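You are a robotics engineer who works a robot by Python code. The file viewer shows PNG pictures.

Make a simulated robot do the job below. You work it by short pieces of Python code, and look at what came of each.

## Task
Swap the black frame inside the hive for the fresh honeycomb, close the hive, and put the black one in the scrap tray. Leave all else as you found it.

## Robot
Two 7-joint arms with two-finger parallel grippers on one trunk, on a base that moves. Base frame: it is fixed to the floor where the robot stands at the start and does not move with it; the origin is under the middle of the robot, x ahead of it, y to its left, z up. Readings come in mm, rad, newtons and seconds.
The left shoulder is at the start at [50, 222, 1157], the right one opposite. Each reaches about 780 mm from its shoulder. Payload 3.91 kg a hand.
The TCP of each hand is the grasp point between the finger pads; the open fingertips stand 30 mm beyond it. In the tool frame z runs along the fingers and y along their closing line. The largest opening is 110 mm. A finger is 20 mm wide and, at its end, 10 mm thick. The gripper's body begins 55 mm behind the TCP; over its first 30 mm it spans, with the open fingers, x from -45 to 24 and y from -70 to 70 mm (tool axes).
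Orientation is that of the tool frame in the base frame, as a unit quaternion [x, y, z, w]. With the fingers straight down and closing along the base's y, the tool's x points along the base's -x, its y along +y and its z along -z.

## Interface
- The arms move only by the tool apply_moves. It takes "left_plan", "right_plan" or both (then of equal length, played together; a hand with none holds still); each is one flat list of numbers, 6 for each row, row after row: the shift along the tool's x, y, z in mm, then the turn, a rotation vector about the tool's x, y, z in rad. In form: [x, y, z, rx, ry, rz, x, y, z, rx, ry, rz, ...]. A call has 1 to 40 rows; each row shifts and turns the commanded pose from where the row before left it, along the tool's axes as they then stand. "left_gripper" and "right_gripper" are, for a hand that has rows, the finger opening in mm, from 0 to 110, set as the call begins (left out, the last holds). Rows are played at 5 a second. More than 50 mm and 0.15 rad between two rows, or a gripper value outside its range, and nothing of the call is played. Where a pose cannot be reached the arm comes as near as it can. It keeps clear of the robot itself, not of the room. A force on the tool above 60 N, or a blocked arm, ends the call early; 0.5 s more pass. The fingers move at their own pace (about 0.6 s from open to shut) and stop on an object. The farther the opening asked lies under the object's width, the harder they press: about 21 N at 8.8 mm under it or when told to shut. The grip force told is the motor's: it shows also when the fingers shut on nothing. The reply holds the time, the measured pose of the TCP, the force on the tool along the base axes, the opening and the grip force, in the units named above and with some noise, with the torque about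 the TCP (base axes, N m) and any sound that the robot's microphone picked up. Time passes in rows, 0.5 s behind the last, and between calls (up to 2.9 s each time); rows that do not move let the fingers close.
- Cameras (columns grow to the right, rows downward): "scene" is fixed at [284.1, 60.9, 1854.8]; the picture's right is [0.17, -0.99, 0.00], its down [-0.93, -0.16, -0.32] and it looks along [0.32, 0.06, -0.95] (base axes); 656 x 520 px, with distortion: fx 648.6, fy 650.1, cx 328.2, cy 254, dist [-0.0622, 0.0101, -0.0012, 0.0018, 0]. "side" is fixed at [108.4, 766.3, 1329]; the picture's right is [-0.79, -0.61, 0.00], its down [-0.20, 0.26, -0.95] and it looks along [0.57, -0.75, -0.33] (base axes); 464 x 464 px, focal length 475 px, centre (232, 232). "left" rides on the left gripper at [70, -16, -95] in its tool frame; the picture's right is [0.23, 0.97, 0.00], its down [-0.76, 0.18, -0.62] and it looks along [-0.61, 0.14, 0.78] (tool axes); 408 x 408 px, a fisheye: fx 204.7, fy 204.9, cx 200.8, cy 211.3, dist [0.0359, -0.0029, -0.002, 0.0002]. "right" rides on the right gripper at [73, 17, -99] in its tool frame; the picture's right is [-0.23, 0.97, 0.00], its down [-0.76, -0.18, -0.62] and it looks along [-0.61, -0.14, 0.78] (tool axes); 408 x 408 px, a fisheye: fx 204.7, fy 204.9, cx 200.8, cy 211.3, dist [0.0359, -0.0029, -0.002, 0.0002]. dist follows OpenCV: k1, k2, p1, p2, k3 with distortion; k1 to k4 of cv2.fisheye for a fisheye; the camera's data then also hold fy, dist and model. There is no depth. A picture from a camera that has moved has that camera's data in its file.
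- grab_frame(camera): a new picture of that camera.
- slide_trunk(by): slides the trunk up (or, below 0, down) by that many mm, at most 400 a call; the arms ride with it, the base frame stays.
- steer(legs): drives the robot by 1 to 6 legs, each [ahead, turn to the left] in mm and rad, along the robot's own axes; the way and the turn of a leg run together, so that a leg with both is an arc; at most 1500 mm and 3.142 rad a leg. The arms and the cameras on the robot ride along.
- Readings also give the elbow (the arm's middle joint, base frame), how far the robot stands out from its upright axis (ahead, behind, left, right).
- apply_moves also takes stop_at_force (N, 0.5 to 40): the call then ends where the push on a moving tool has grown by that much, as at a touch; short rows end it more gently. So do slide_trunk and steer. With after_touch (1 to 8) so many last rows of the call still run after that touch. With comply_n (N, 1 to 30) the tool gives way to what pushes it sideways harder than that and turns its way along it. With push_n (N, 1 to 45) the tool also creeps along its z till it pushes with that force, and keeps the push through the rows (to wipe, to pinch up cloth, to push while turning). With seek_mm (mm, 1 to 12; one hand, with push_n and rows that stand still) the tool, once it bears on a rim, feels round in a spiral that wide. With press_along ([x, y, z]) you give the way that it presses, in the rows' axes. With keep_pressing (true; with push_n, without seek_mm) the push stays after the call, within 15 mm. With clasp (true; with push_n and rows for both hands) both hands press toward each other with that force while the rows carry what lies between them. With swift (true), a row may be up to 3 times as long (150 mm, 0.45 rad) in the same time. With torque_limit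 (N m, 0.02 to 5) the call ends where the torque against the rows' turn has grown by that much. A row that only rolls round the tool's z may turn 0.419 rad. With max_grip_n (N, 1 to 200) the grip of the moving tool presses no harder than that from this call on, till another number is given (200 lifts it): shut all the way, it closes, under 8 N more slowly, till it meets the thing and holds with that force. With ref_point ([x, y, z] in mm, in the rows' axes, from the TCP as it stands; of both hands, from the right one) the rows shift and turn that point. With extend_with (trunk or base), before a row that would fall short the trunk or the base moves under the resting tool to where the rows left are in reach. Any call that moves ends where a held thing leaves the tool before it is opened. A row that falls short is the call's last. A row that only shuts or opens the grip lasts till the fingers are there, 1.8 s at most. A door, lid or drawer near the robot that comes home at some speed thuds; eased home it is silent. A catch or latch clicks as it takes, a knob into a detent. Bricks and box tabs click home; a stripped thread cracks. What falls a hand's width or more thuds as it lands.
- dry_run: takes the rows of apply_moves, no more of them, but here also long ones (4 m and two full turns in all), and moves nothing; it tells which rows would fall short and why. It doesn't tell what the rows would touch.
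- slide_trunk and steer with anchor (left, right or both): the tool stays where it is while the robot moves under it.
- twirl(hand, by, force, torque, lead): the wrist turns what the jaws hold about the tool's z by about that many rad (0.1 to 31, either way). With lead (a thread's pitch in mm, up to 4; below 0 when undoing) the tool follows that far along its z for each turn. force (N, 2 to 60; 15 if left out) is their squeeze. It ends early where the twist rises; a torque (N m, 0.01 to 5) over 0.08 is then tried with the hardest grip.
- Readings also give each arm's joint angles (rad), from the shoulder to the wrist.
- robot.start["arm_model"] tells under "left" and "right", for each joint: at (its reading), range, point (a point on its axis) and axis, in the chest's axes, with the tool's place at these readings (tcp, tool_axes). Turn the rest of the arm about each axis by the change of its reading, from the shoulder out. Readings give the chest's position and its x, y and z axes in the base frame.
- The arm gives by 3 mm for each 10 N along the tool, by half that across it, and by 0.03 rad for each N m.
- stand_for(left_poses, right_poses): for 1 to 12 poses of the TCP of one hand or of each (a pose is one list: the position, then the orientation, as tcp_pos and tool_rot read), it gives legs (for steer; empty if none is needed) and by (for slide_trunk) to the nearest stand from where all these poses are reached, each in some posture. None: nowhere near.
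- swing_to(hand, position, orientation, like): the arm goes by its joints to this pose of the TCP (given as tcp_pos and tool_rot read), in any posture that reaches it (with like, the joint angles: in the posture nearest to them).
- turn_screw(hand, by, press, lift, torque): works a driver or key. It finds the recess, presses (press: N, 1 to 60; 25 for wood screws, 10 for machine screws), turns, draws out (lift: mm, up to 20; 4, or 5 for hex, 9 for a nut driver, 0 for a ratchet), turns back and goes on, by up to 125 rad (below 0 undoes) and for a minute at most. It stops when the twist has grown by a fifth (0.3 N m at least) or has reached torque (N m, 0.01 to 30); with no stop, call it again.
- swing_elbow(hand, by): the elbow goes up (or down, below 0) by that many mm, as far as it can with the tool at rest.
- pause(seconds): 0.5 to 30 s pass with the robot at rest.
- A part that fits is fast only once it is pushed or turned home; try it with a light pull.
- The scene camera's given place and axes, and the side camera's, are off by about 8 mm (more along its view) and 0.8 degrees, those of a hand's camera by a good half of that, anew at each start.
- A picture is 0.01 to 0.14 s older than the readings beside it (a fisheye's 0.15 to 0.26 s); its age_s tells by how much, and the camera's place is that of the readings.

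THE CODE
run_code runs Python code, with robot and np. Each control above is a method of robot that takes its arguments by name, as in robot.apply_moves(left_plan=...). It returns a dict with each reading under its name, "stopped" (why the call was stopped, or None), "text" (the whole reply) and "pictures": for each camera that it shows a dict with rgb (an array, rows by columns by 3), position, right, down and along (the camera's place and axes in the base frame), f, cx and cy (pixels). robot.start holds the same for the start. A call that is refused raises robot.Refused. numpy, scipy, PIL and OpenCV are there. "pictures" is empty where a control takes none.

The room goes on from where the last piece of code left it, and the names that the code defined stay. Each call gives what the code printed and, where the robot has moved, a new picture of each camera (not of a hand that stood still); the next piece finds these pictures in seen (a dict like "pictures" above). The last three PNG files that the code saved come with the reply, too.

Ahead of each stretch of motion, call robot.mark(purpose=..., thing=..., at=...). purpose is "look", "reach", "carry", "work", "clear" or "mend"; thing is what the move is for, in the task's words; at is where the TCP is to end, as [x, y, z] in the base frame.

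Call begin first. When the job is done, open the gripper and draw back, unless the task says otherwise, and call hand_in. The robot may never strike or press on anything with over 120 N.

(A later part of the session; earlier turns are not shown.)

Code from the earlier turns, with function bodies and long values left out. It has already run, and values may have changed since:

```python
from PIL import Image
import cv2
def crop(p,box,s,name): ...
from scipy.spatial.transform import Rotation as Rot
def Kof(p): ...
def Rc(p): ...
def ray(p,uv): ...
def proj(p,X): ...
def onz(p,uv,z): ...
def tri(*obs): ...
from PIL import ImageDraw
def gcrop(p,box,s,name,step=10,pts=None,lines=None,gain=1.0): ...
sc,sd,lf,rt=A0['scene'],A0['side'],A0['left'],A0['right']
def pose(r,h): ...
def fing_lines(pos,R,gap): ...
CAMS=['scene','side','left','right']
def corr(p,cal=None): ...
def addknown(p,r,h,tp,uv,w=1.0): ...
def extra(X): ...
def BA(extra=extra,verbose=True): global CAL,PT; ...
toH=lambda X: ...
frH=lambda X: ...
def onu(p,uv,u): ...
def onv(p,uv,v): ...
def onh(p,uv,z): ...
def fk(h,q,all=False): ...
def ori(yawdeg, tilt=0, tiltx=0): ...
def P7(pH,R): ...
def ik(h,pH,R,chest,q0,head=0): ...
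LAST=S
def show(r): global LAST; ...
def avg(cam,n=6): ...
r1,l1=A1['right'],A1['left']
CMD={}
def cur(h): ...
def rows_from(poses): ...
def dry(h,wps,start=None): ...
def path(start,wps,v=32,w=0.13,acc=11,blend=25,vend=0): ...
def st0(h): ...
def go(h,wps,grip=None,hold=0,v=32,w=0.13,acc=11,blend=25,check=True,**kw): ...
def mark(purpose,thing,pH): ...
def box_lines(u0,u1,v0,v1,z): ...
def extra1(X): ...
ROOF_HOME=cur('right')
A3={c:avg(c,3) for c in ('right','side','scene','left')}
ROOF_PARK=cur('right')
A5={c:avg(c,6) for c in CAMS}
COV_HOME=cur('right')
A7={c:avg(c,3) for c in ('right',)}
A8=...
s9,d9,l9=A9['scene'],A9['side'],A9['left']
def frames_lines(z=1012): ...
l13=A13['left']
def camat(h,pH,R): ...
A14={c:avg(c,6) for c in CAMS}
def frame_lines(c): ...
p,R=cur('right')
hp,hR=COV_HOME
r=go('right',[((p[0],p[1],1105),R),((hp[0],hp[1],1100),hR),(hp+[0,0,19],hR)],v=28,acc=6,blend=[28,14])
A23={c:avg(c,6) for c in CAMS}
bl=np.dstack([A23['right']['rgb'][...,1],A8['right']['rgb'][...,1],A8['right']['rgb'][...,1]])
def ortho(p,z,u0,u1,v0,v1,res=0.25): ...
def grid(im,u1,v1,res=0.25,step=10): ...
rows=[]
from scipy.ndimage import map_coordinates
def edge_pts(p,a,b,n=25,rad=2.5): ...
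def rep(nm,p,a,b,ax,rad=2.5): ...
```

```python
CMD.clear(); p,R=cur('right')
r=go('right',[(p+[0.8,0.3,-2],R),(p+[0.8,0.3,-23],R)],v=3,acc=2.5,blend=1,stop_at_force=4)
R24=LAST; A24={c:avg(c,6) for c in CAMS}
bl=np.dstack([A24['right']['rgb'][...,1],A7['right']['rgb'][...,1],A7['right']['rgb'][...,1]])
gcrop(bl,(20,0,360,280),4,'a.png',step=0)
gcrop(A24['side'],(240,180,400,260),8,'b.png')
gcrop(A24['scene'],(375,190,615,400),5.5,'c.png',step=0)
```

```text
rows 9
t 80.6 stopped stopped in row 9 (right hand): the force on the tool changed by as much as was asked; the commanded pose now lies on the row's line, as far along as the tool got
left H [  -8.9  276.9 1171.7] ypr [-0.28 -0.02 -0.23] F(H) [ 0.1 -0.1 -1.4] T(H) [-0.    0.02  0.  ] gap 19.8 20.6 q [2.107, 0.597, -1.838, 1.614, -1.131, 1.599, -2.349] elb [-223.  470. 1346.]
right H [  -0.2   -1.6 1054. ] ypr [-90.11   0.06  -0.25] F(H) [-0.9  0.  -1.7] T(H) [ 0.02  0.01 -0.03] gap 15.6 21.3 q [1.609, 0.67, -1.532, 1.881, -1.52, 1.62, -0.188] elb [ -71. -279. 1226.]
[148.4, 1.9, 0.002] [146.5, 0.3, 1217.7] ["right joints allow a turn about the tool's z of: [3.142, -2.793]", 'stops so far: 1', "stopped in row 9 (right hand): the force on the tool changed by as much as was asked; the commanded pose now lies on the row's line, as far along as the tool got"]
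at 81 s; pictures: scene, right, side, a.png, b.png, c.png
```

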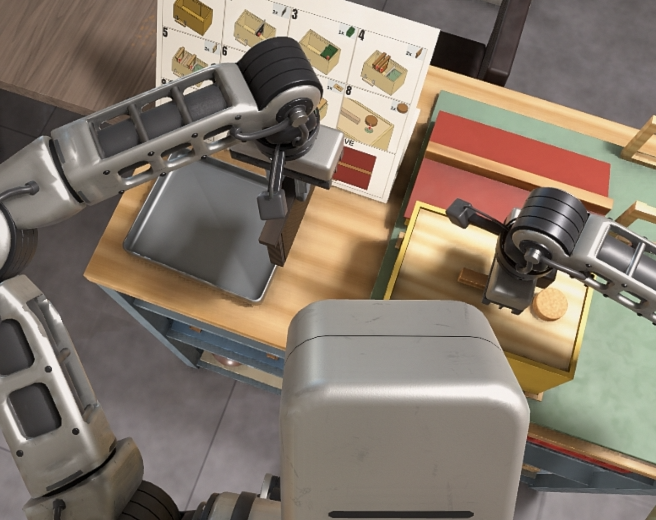

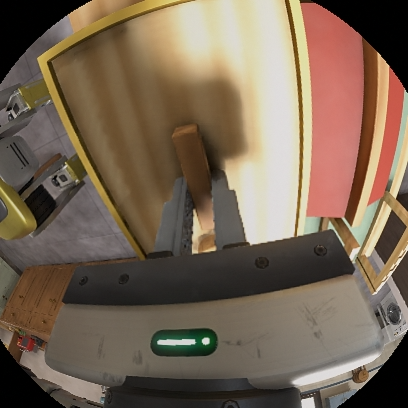

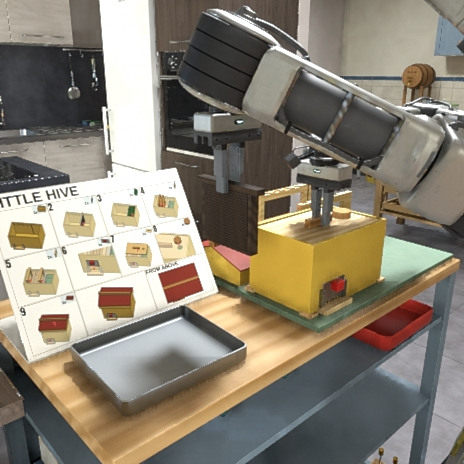

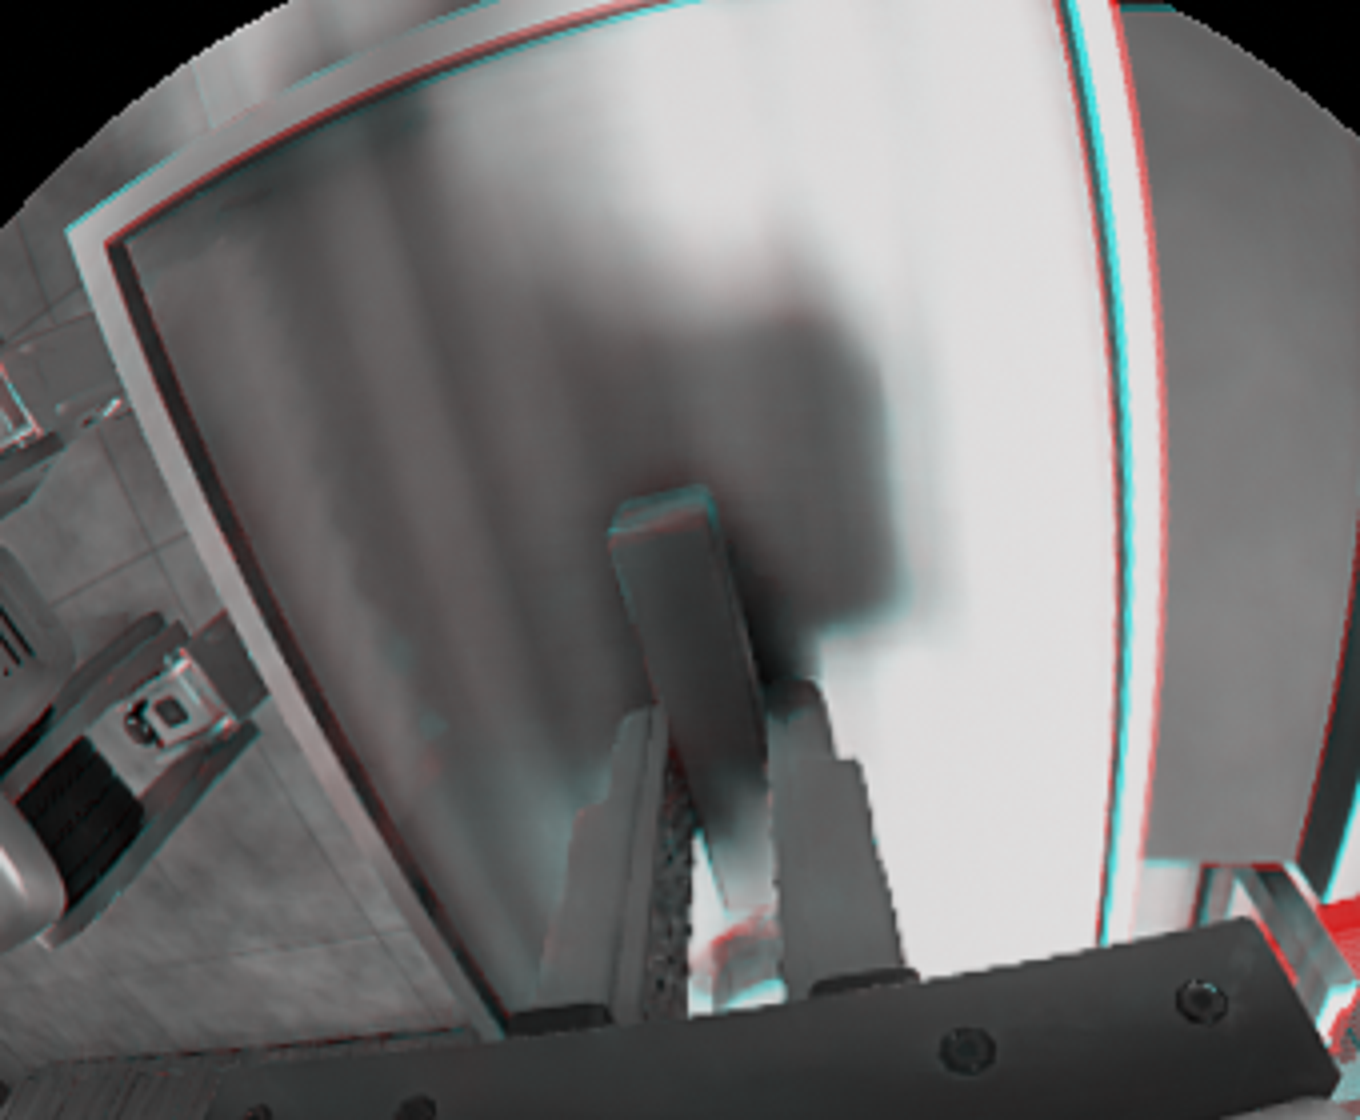

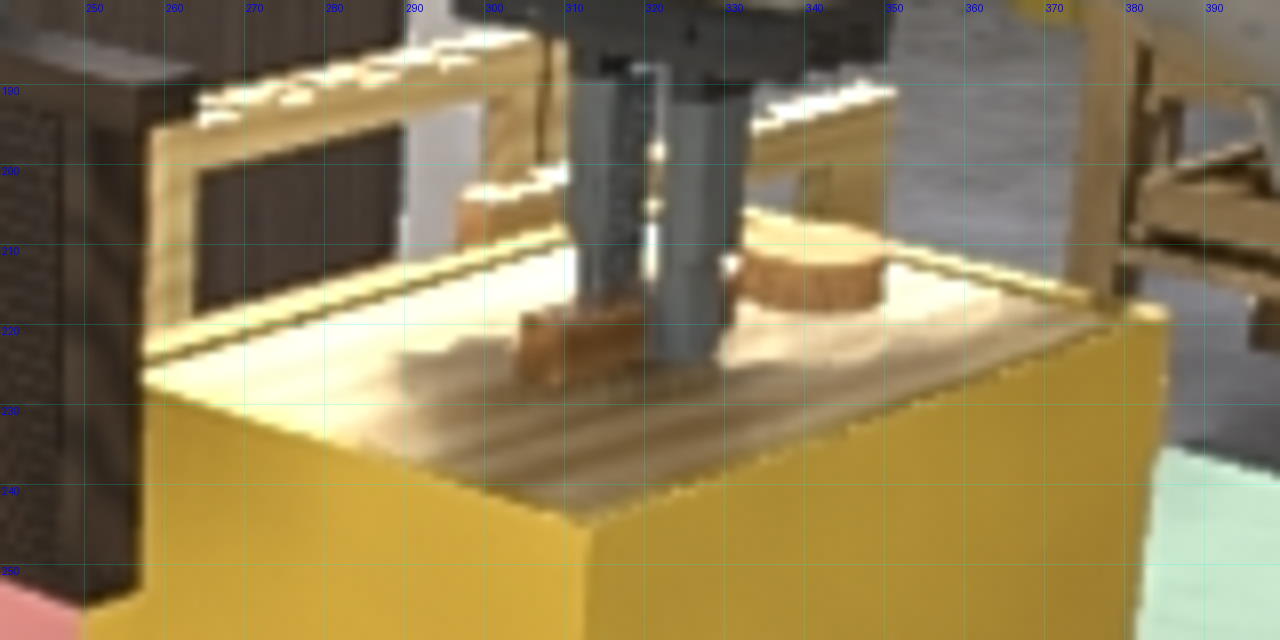

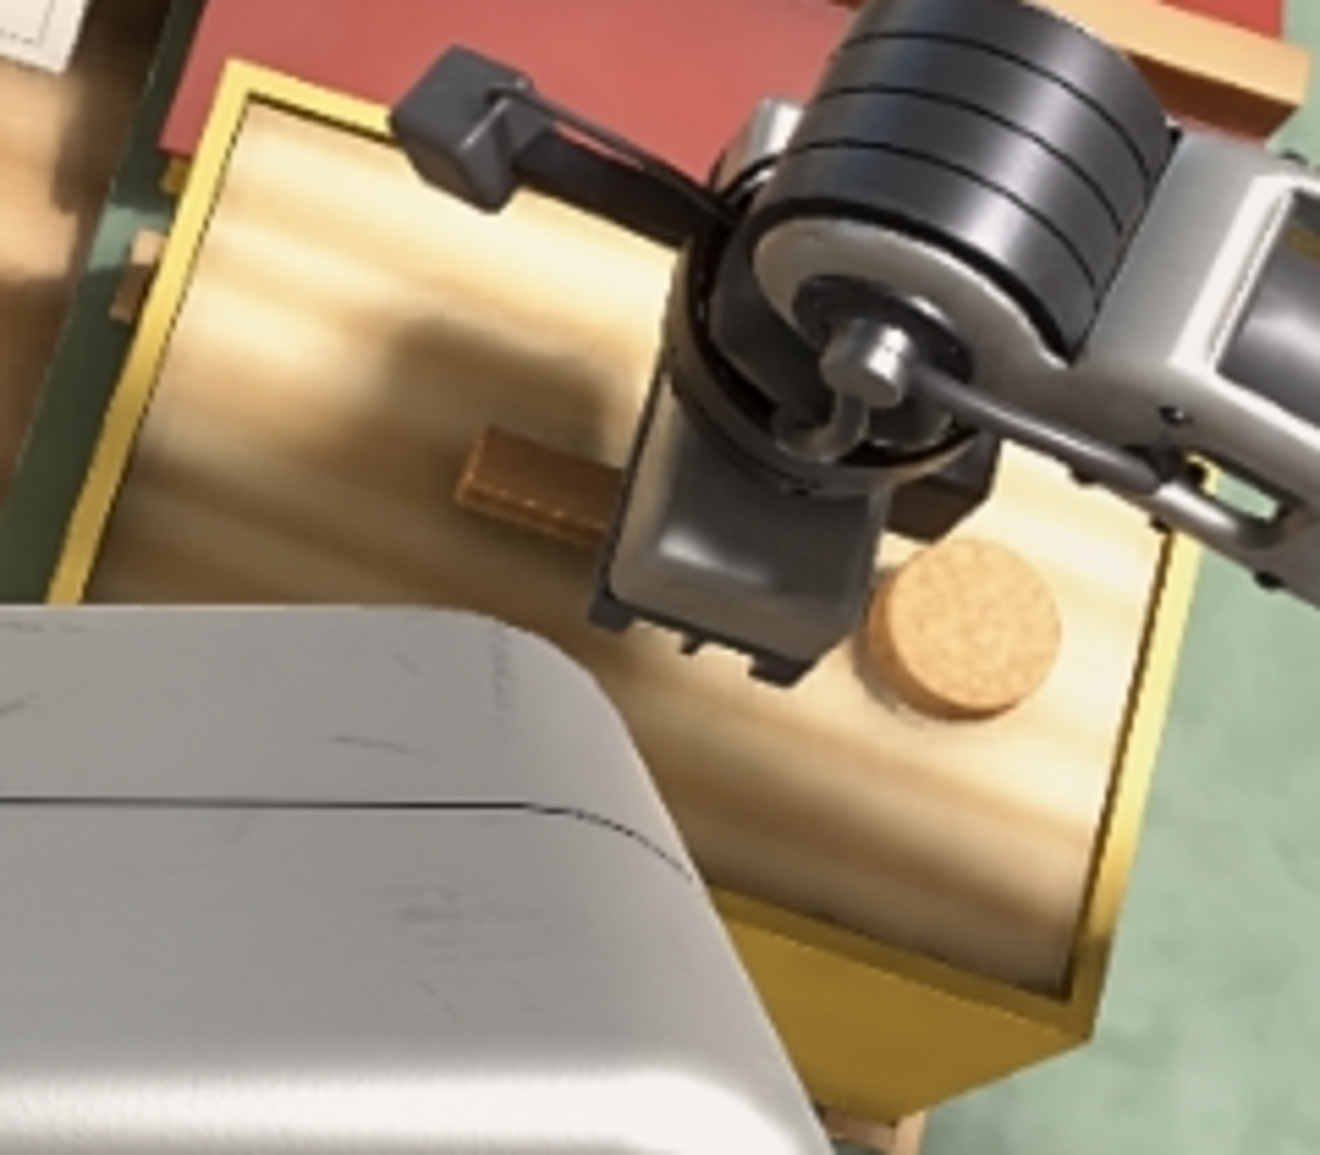

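```python
CMD.clear(); p,R=cur('right')
mark('clear','inner cover',p+[0,0,40])
r=go('right',[],grip=42,hold=1)
assert r['right_finger_gap']>30
rp=ROOF_PARK[0]+[0.5,0,-0.7]; rR=ROOF_PARK[1]
mark('reach','hive roof',rp)
r=go('right',[((p[0],p[1],1096),R),((rp[0],rp[1],1096),rR),(rp,rR)],v=26,acc=6,blend=[16,40])
R25=LAST; A25={c:avg(c,5) for c in CAMS}
bl=np.dstack([A25['right']['rgb'][...,1],A5['right']['rgb'][...,1],A5['right']['rgb'][...,1]])
gcrop(bl,(20,0,360,280),4,'a.png',step=0)
bl=np.dstack([A25['scene']['rgb'][...,1],A5['scene']['rgb'][...,1],A5['scene']['rgb'][...,1]])
gcrop(bl,(375,90,656,400),4,'b.png',step=0)
bl=np.dstack([A25['side']['rgb'][...,1],A5['side']['rgb'][...,1],A5['side']['rgb'][...,1]])
gcrop(bl,(240,180,400,260),8,'c.png',step=0)
print(ROOF_PARK[0])
```

```text
rows 1
t 81.2 stopped None
left H [  -8.9  276.9 1171.8] ypr [-0.28 -0.02 -0.23] F(H) [ 0.3  0.1 -0.9] T(H) [-0.02  0.01  0.02] gap 19.8 20.6 q [2.107, 0.597, -1.838, 1.614, -1.131, 1.597, -2.349] elb [-223.  470. 1346.]
right H [  -0.1   -1.6 1054.1] ypr [-90.11   0.06  -0.25] F(H) [ 0.2  0.1 -0.2] T(H) [-0.03 -0.01  0.01] gap 41.7 0.1 q [1.609, 0.67, -1.531, 1.881, -1.52, 1.62, -0.188] elb [ -71. -279. 1226.]
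[148.4, 1.9, 0.002] [146.5, 0.3, 1217.7] ["right joints allow a turn about the tool's z of: [3.142, -2.793]", 'stops so far: 1']
err [0.1 0.  0.1] [0. 0. 0.]
rows 19
t 85.3 stopped None
left H [  -8.9  276.9 1171.8] ypr [-0.28 -0.02 -0.23] F(H) [ 0.4 -0.5 -0.5] T(H) [ 0.01 -0.02  0.01] gap 19.8 21.1 q [2.107, 0.599, -1.838, 1.614, -1.131, 1.599, -2.349] elb [-223.  470. 1346.]
right H [206.2  -5.6 981.6] ypr [-89.8    9.46   0.19] F(H) [ 0.5 -0.4  0.1] T(H) [-0.01  0.01  0.01] gap 41.7 0.0 q [1.456, 0.302, -1.48, 0.703, -1.545, 1.431, -1.021] elb [ -50. -175. 1184.]
[148.4, 1.9, 0.002] [146.4, 0.3, 1217.7] ["right joints allow a turn about the tool's z of: [4.014, -1.92]", 'stops so far: 1']
err [ 0.5  1.9 -0.6] [-0.56 -0.3   0.15]
[205.17547493  -7.45430032 982.9       ]
at 85 s; pictures: scene, right, side, a.png, b.png, c.png
```

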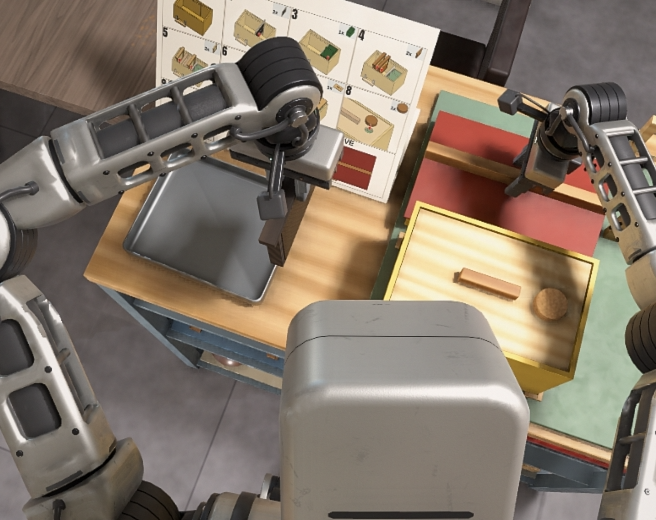

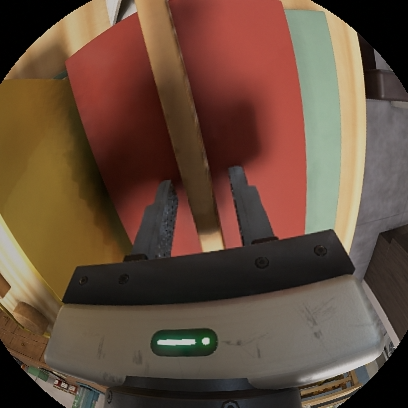

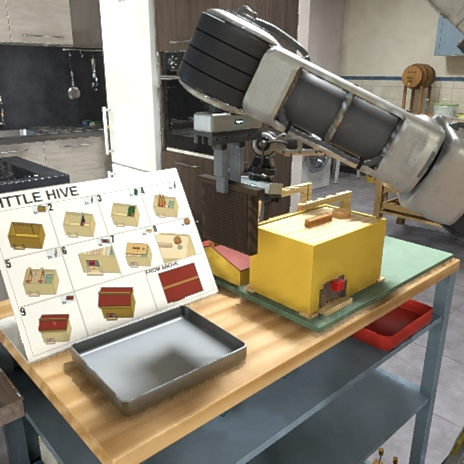

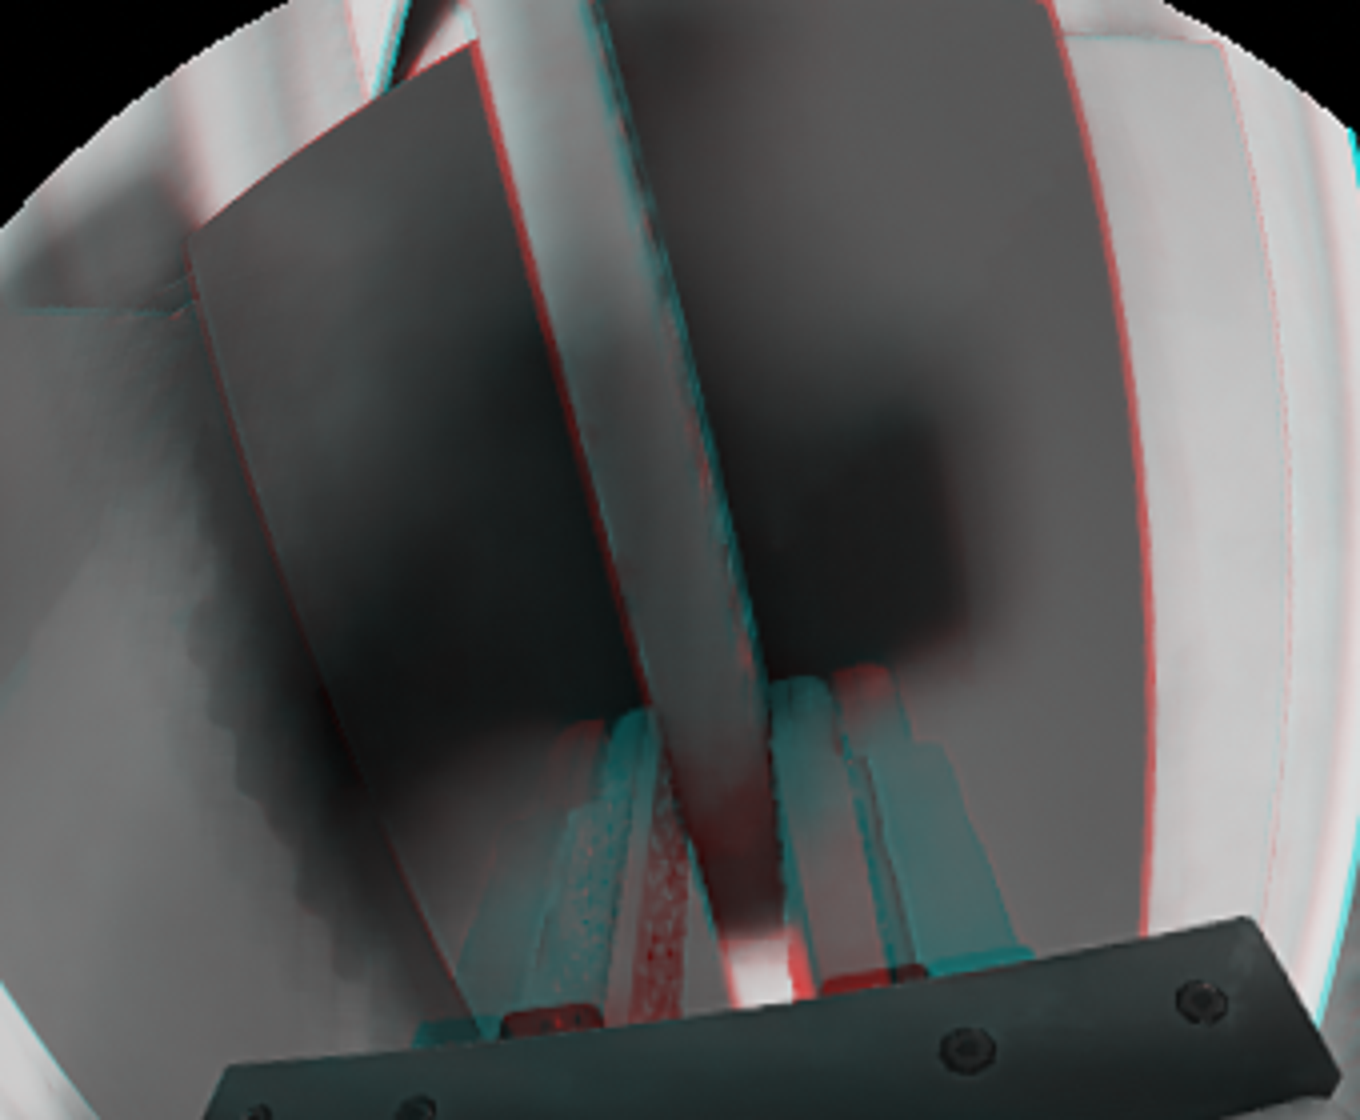

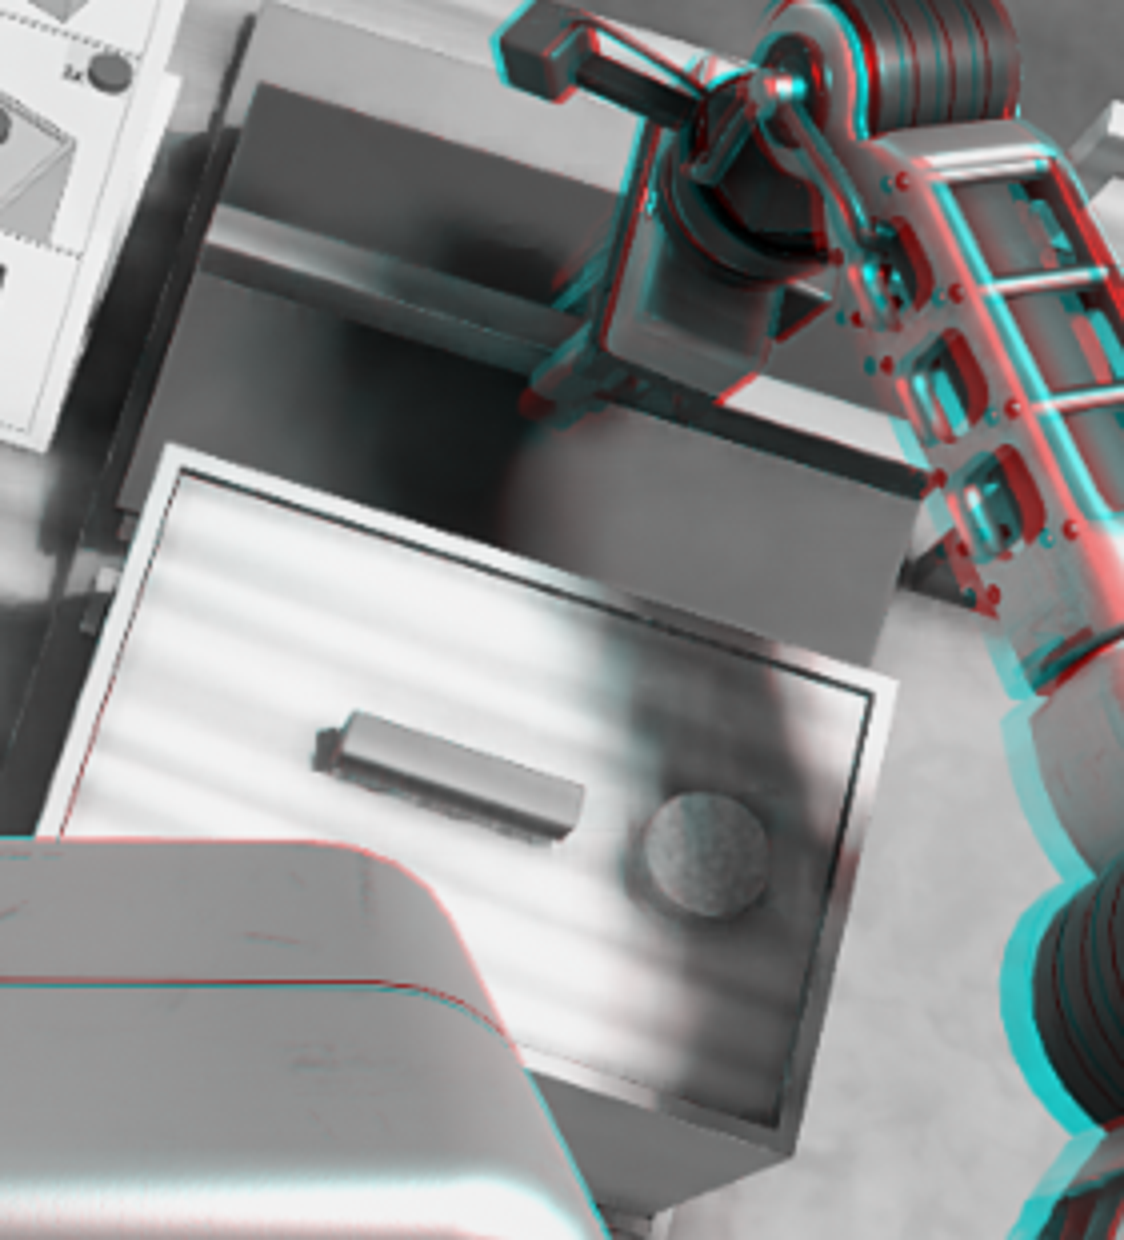

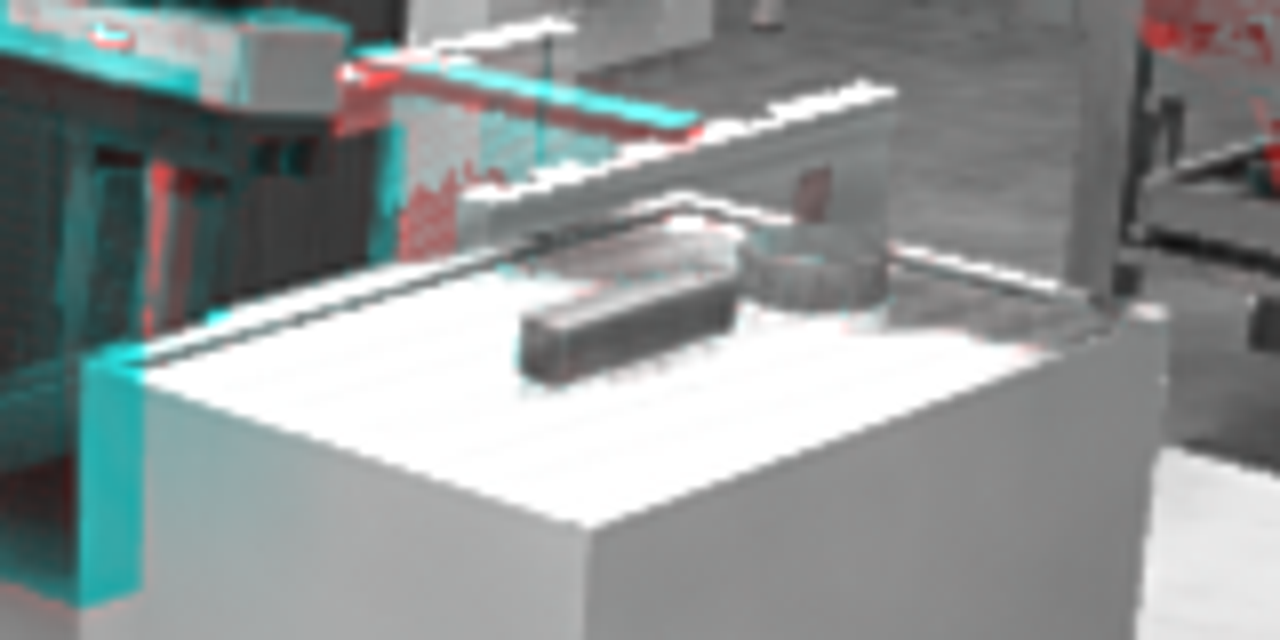

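```python
r=go('right',[],grip=0,hold=2)
assert r['right_grip_force']>12 and 15<r['right_finger_gap']<20
CMD.clear(); p,R=cur('right')
tgt=np.array([ROOF_HOME[0][0]+0.6,ROOF_HOME[0][1]+p[1]-ROOF_PARK[0][1],ROOF_HOME[0][2]+p[2]-ROOF_PARK[0][2]+0.5]); print(tgt)
Rt=Rot.from_euler('z',np.radians(-0.15))*R
mark('carry','hive roof',tgt)
r=go('right',[((p[0],p[1],1152),R),((115,tgt[1],1184),Rt),((tgt[0],tgt[1],1180),Rt),(tgt+[0,0,23],Rt)],v=27,acc=6,blend=[16,40,16])
R26=LAST; A26={c:avg(c,6) for c in CAMS}
dz=cur('right')[0][2]-tgt[2]; print(dz)
for nm,A,z in (('ref',A3,1051),('now',A26,1051+dz)):
    print(nm)
    rep(' sc back',A['scene'],(100.5,135,z),(100.5,70,z),0)
    rep(' sc front',A['scene'],(-100.5,-70,z),(-100.5,-135,z),0)
    rep(' sc ridge back',A['scene'],(8.4,135,z+53),(8.4,40,z+53),0)
rows=[]
for A,d in ((A3,0),(A26,dz)):
    rows.append(np.hstack([grid(ortho(A['scene'],1051+d,75,125,120,170,.125),125,170,.125,5),grid(ortho(A['scene'],1051+d,-125,-75,-170,-120,.125),-75,-120,.125,5),grid(ortho(A['side'],1051+d,-125,-75,120,170,.125),-75,170,.125,5)]))
Image.fromarray(np.vstack(rows)).save('a.png')
```

```text
rows 2
t 86.1 stopped None
left H [  -9.1  277.2 1171.8] ypr [-0.28 -0.02 -0.23] F(H) [ 1.1 -1.1 -1. ] T(H) [ 0.03  0.01 -0.03] gap 19.8 21.3 q [2.107, 0.597, -1.838, 1.614, -1.131, 1.599, -2.349] elb [-223.  470. 1346.]
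right H [206.3  -5.6 981.7] ypr [-89.82   9.84  -0.09] F(H) [-1.   2.2  2.4] T(H) [-0.05  0.21 -0.03] gap 18.1 20.4 q [1.454, 0.302, -1.477, 0.698, -1.539, 1.431, -1.026] elb [ -48. -177. 1186.]
[148.4, 1.9, 0.002] [146.4, 0.5, 1217.7] ["right joints allow a turn about the tool's z of: [4.014, -1.92]", 'stops so far: 1']
err [ 0.6  1.8 -0.5] [-0.17 -0.03  0.17]
[   0.5197306    -1.38915954 1116.4       ]
rows 20
t 90.5 stopped None
left H [  -8.6  276.9 1171.7] ypr [-0.28 -0.02 -0.23] F(H) [ 0.   0.4 -1.6] T(H) [-0.01 -0.01  0.04] gap 19.8 21.1 q [2.105, 0.599, -1.838, 1.614, -1.131, 1.597, -2.349] elb [-223.  470. 1346.]
right H [  -0.2   -2.9 1138.7] ypr [-89.81   9.69   0.09] F(H) [-0.4  0.2 -5.1] T(H) [-0.    0.02  0.01] gap 18.1 20.7 q [1.695, 0.742, -1.358, 1.873, -1.351, 1.656, -0.236] elb [ -84. -300. 1249.]
[148.4, 1.9, 0.002] [146.8, 0.2, 1217.9] ["right joints allow a turn about the tool's z of: [3.316, -2.793]", 'stops so far: 1']
err [-0.7 -1.5 -0.7] [-0.15 -0.17  0.14]
22.299999999999955
ref
 sc back ends [99.8  99.67] yaw -0.11 sd 0.13
 sc front ends [-101.98 -102.06] yaw -0.07 sd 0.08
 sc ridge back ends [7.93 7.73] yaw -0.12 sd 0.11
now
 sc back ends [100.66 100.65] yaw -0.01 sd 0.14
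 sc front ends [-101.   -100.95] yaw 0.05 sd 0.09
 sc ridge back ends [8.63 8.55] yaw -0.05 sd 0.14
at 91 s; pictures: scene, right, side, a.png
```

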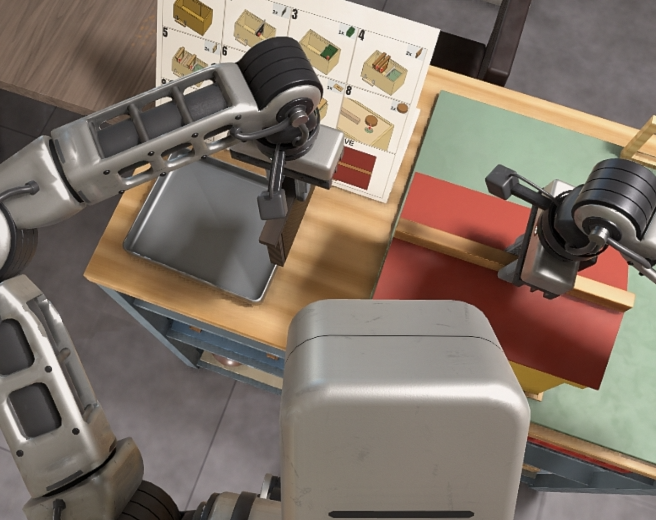

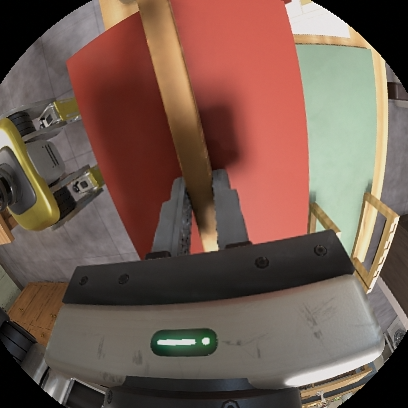

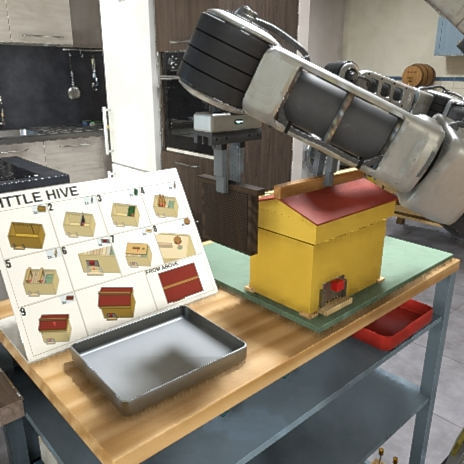

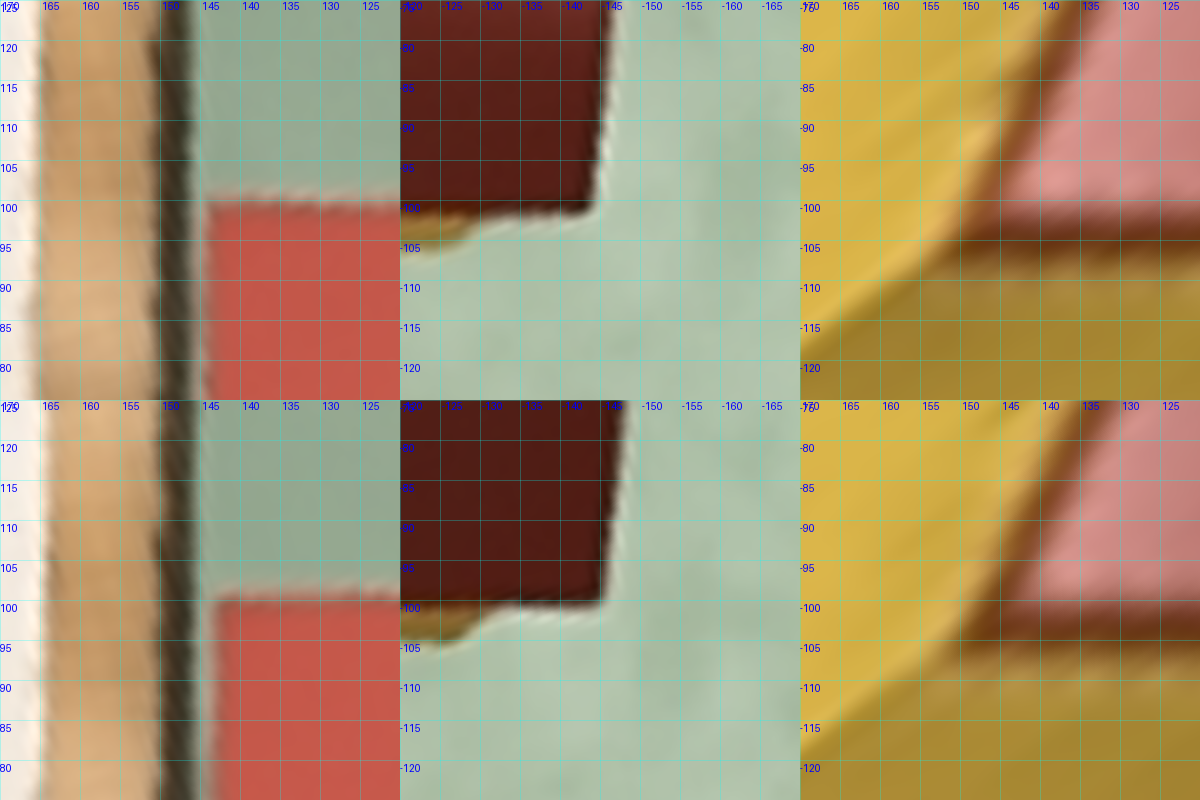

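```python
CMD.clear(); p,R=cur('right')
r=go('right',[(p+[-0.7,1.1,-2.5],R),(p+[-0.7,1.1,-27],R)],v=3.2,acc=2.5,blend=1,stop_at_force=6)
R27=LAST; A27={c:avg(c,6) for c in CAMS}
bl=np.dstack([A27['side']['rgb'][...,1],A3['side']['rgb'][...,1],A3['side']['rgb'][...,1]])
gcrop(bl,(230,160,410,330),7,'a.png',step=0)
bl=np.dstack([A27['scene']['rgb'][...,1],A3['scene']['rgb'][...,1],A3['scene']['rgb'][...,1]])
gcrop(bl,(340,140,656,420),4,'b.png',step=0)
```

```text
rows 10
t 93.1 stopped stopped in row 10 (right hand): the force on the tool changed by as much as was asked; the commanded pose now lies on the row's line, as far along as the tool got
left H [  -8.7  276.9 1171.6] ypr [-0.28  0.09 -0.24] F(H) [ 0.7  0.4 -1.2] T(H) [0.01 0.02 0.  ] gap 19.8 21.2 q [2.105, 0.599, -1.838, 1.614, -1.131, 1.599, -2.349] elb [-223.  470. 1346.]
right H [  -0.5   -0.  1116.5] ypr [-89.81   9.69   0.09] F(H) [-0.4  0.2 -5.3] T(H) [ 0.01 -0.03  0.02] gap 18.1 20.7 q [1.651, 0.749, -1.379, 1.897, -1.395, 1.618, -0.232] elb [ -84. -304. 1241.]
[148.3, 1.9, 0.002] [146.7, 0.2, 1217.8] ["right joints allow a turn about the tool's z of: [3.316, -2.793]", 'stops so far: 1', "stopped in row 10 (right hand): the force on the tool changed by as much as was asked; the commanded pose now lies on the row's line, as far along as the tool got"]
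at 93 s; pictures: scene, right, side, a.png, b.png
```

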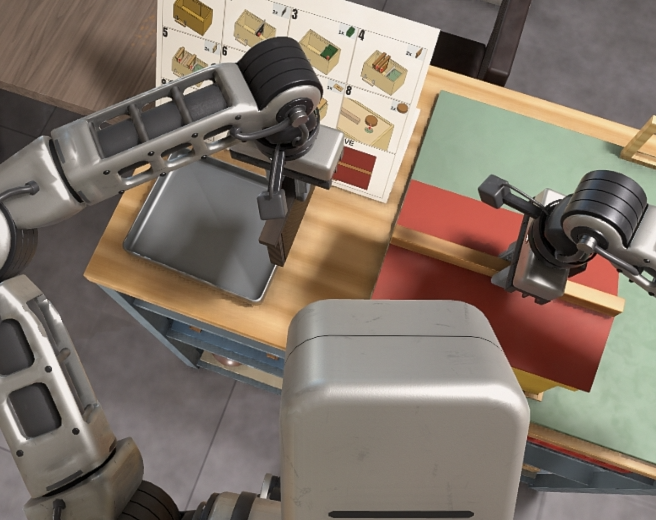

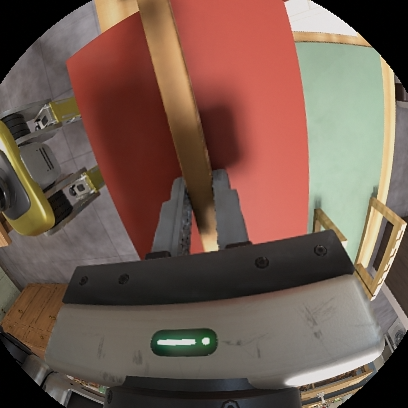

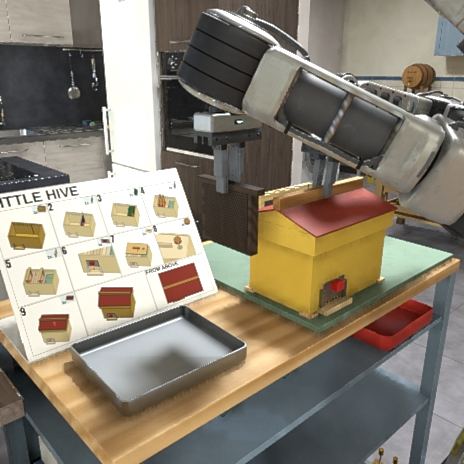

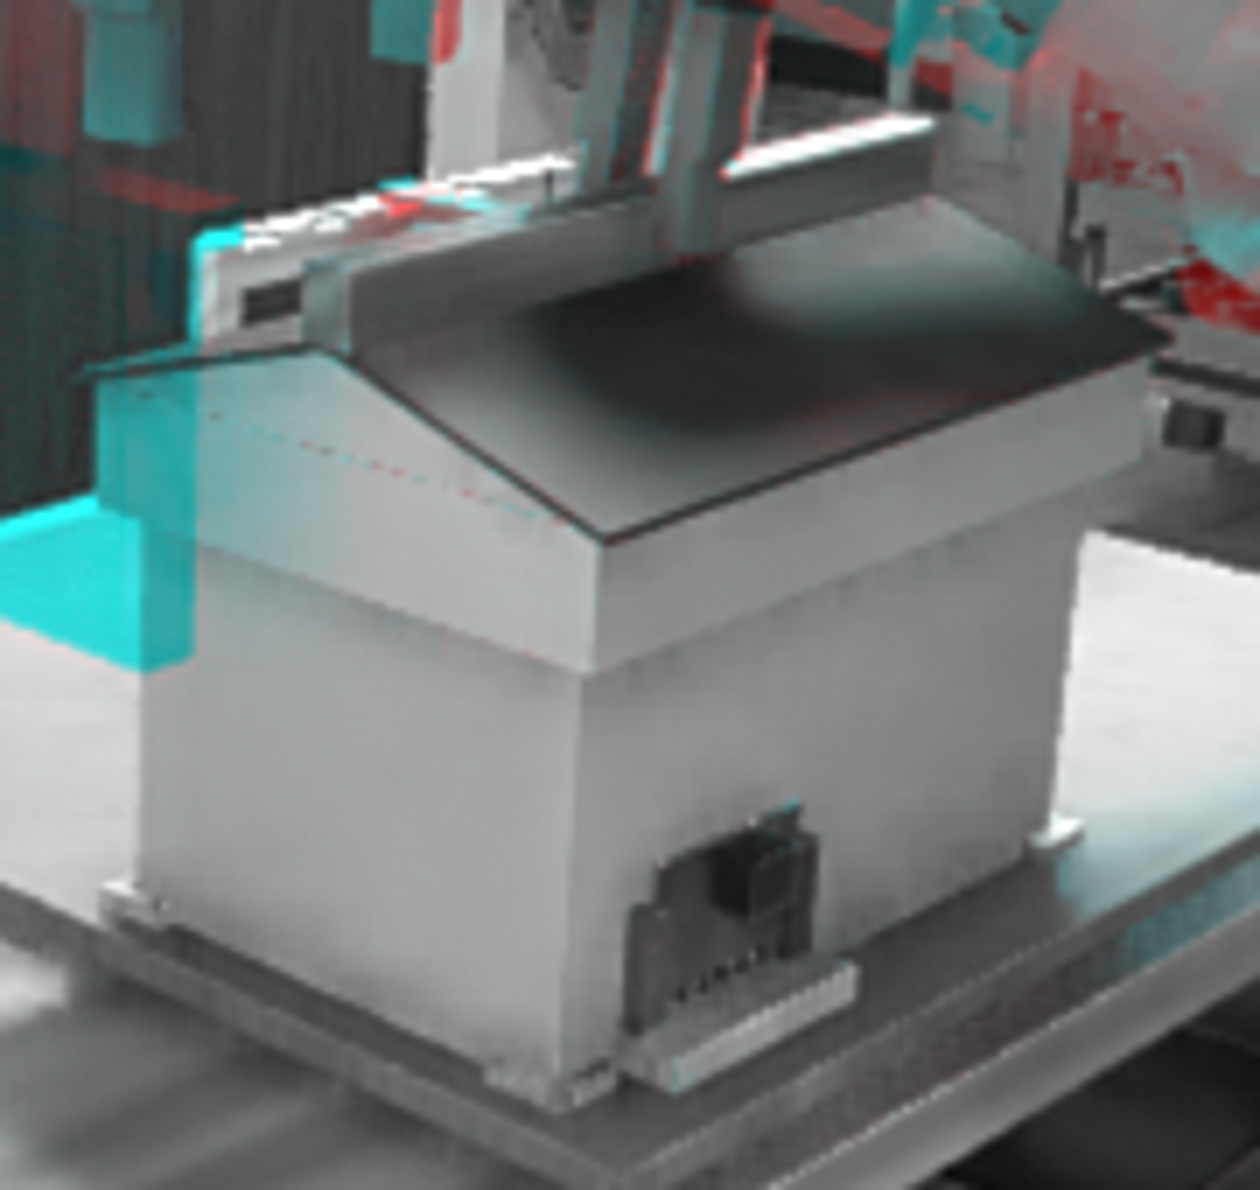

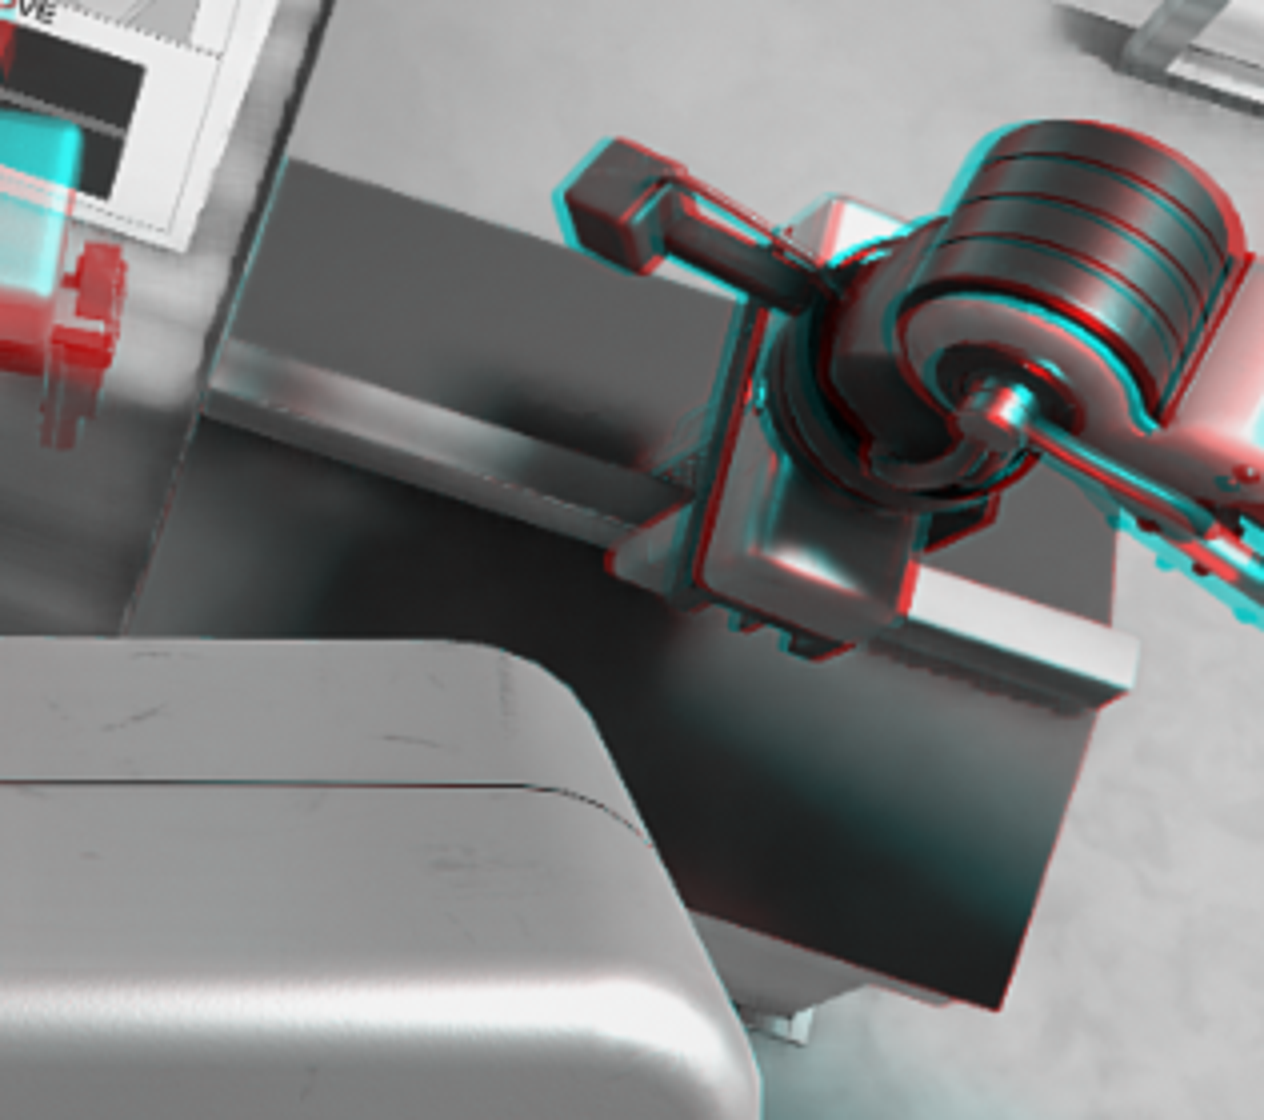

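```python
CMD.clear(); p,R=cur('right')
mark('clear','hive roof',(-50,-130,1200))
r=go('right',[],grip=55,hold=1)
assert r['right_finger_gap']>35
r=go('right',[(p+[0,0,65],R),((-50,-130,1200),R)],v=28,acc=8,blend=28)
A28={c:avg(c,6) for c in CAMS}
ims=[grid(ortho(q,887,-110,130,280,560,.45),130,560,.45,20) for q in (sc,l13,l1,A28['side'])]
Image.fromarray(np.vstack([np.hstack(ims[:2]),np.hstack(ims[2:])])).save('a.png')
gcrop(A28['side'],(50,280,270,430),6,'b.png')
gcrop(A28['right'],(0,0,408,280),3,'c.png')
```

```text
rows 1
t 93.7 stopped None
left H [  -8.8  276.9 1171.8] ypr [-0.28 -0.02 -0.23] F(H) [-0.1 -0.1 -1. ] T(H) [-0.02  0.01  0.  ] gap 19.8 20.9 q [2.105, 0.599, -1.838, 1.614, -1.131, 1.597, -2.349] elb [-223.  470. 1346.]
right H [  -1.2   -1.5 1116.7] ypr [-89.74   9.77   0.01] F(H) [-0.  -0.5  0.3] T(H) [ 0.01 -0.01  0.01] gap 54.9 0.1 q [1.649, 0.75, -1.377, 1.901, -1.395, 1.618, -0.232] elb [ -84. -304. 1241.]
[148.4, 1.9, 0.002] [146.5, 0.3, 1217.9] ["right joints allow a turn about the tool's z of: [3.316, -2.793]", 'stops so far: 1']
err [-0.7 -1.4  0.2] [0.08 0.08 0.08]
rows 11
t 96.4 stopped None
left H [  -8.9  276.9 1171.8] ypr [-0.28 -0.02 -0.23] F(H) [ 0.2  0.  -1.1] T(H) [ 0.01 -0.02  0.01] gap 19.8 21.0 q [2.105, 0.599, -1.838, 1.614, -1.131, 1.597, -2.349] elb [-223.  470. 1346.]
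right H [ -50.7 -130.6 1199.7] ypr [-89.74   9.77   0.01] F(H) [-0.4 -0.6  0.4] T(H) [-0.01  0.01 -0.01] gap 54.9 0.1 q [1.768, 1.148, -1.178, 2.053, -1.136, 1.869, -0.375] elb [-166. -392. 1252.]
[148.4, 1.9, 0.002] [146.4, 0.3, 1217.9] ["right joints allow a turn about the tool's z of: [3.491, -2.618]", 'stops so far: 1']
err [-0.7 -0.6 -0.3] [0.08 0.08 0.08]
at 96 s; pictures: scene, right, side, a.png, b.png, c.png
```

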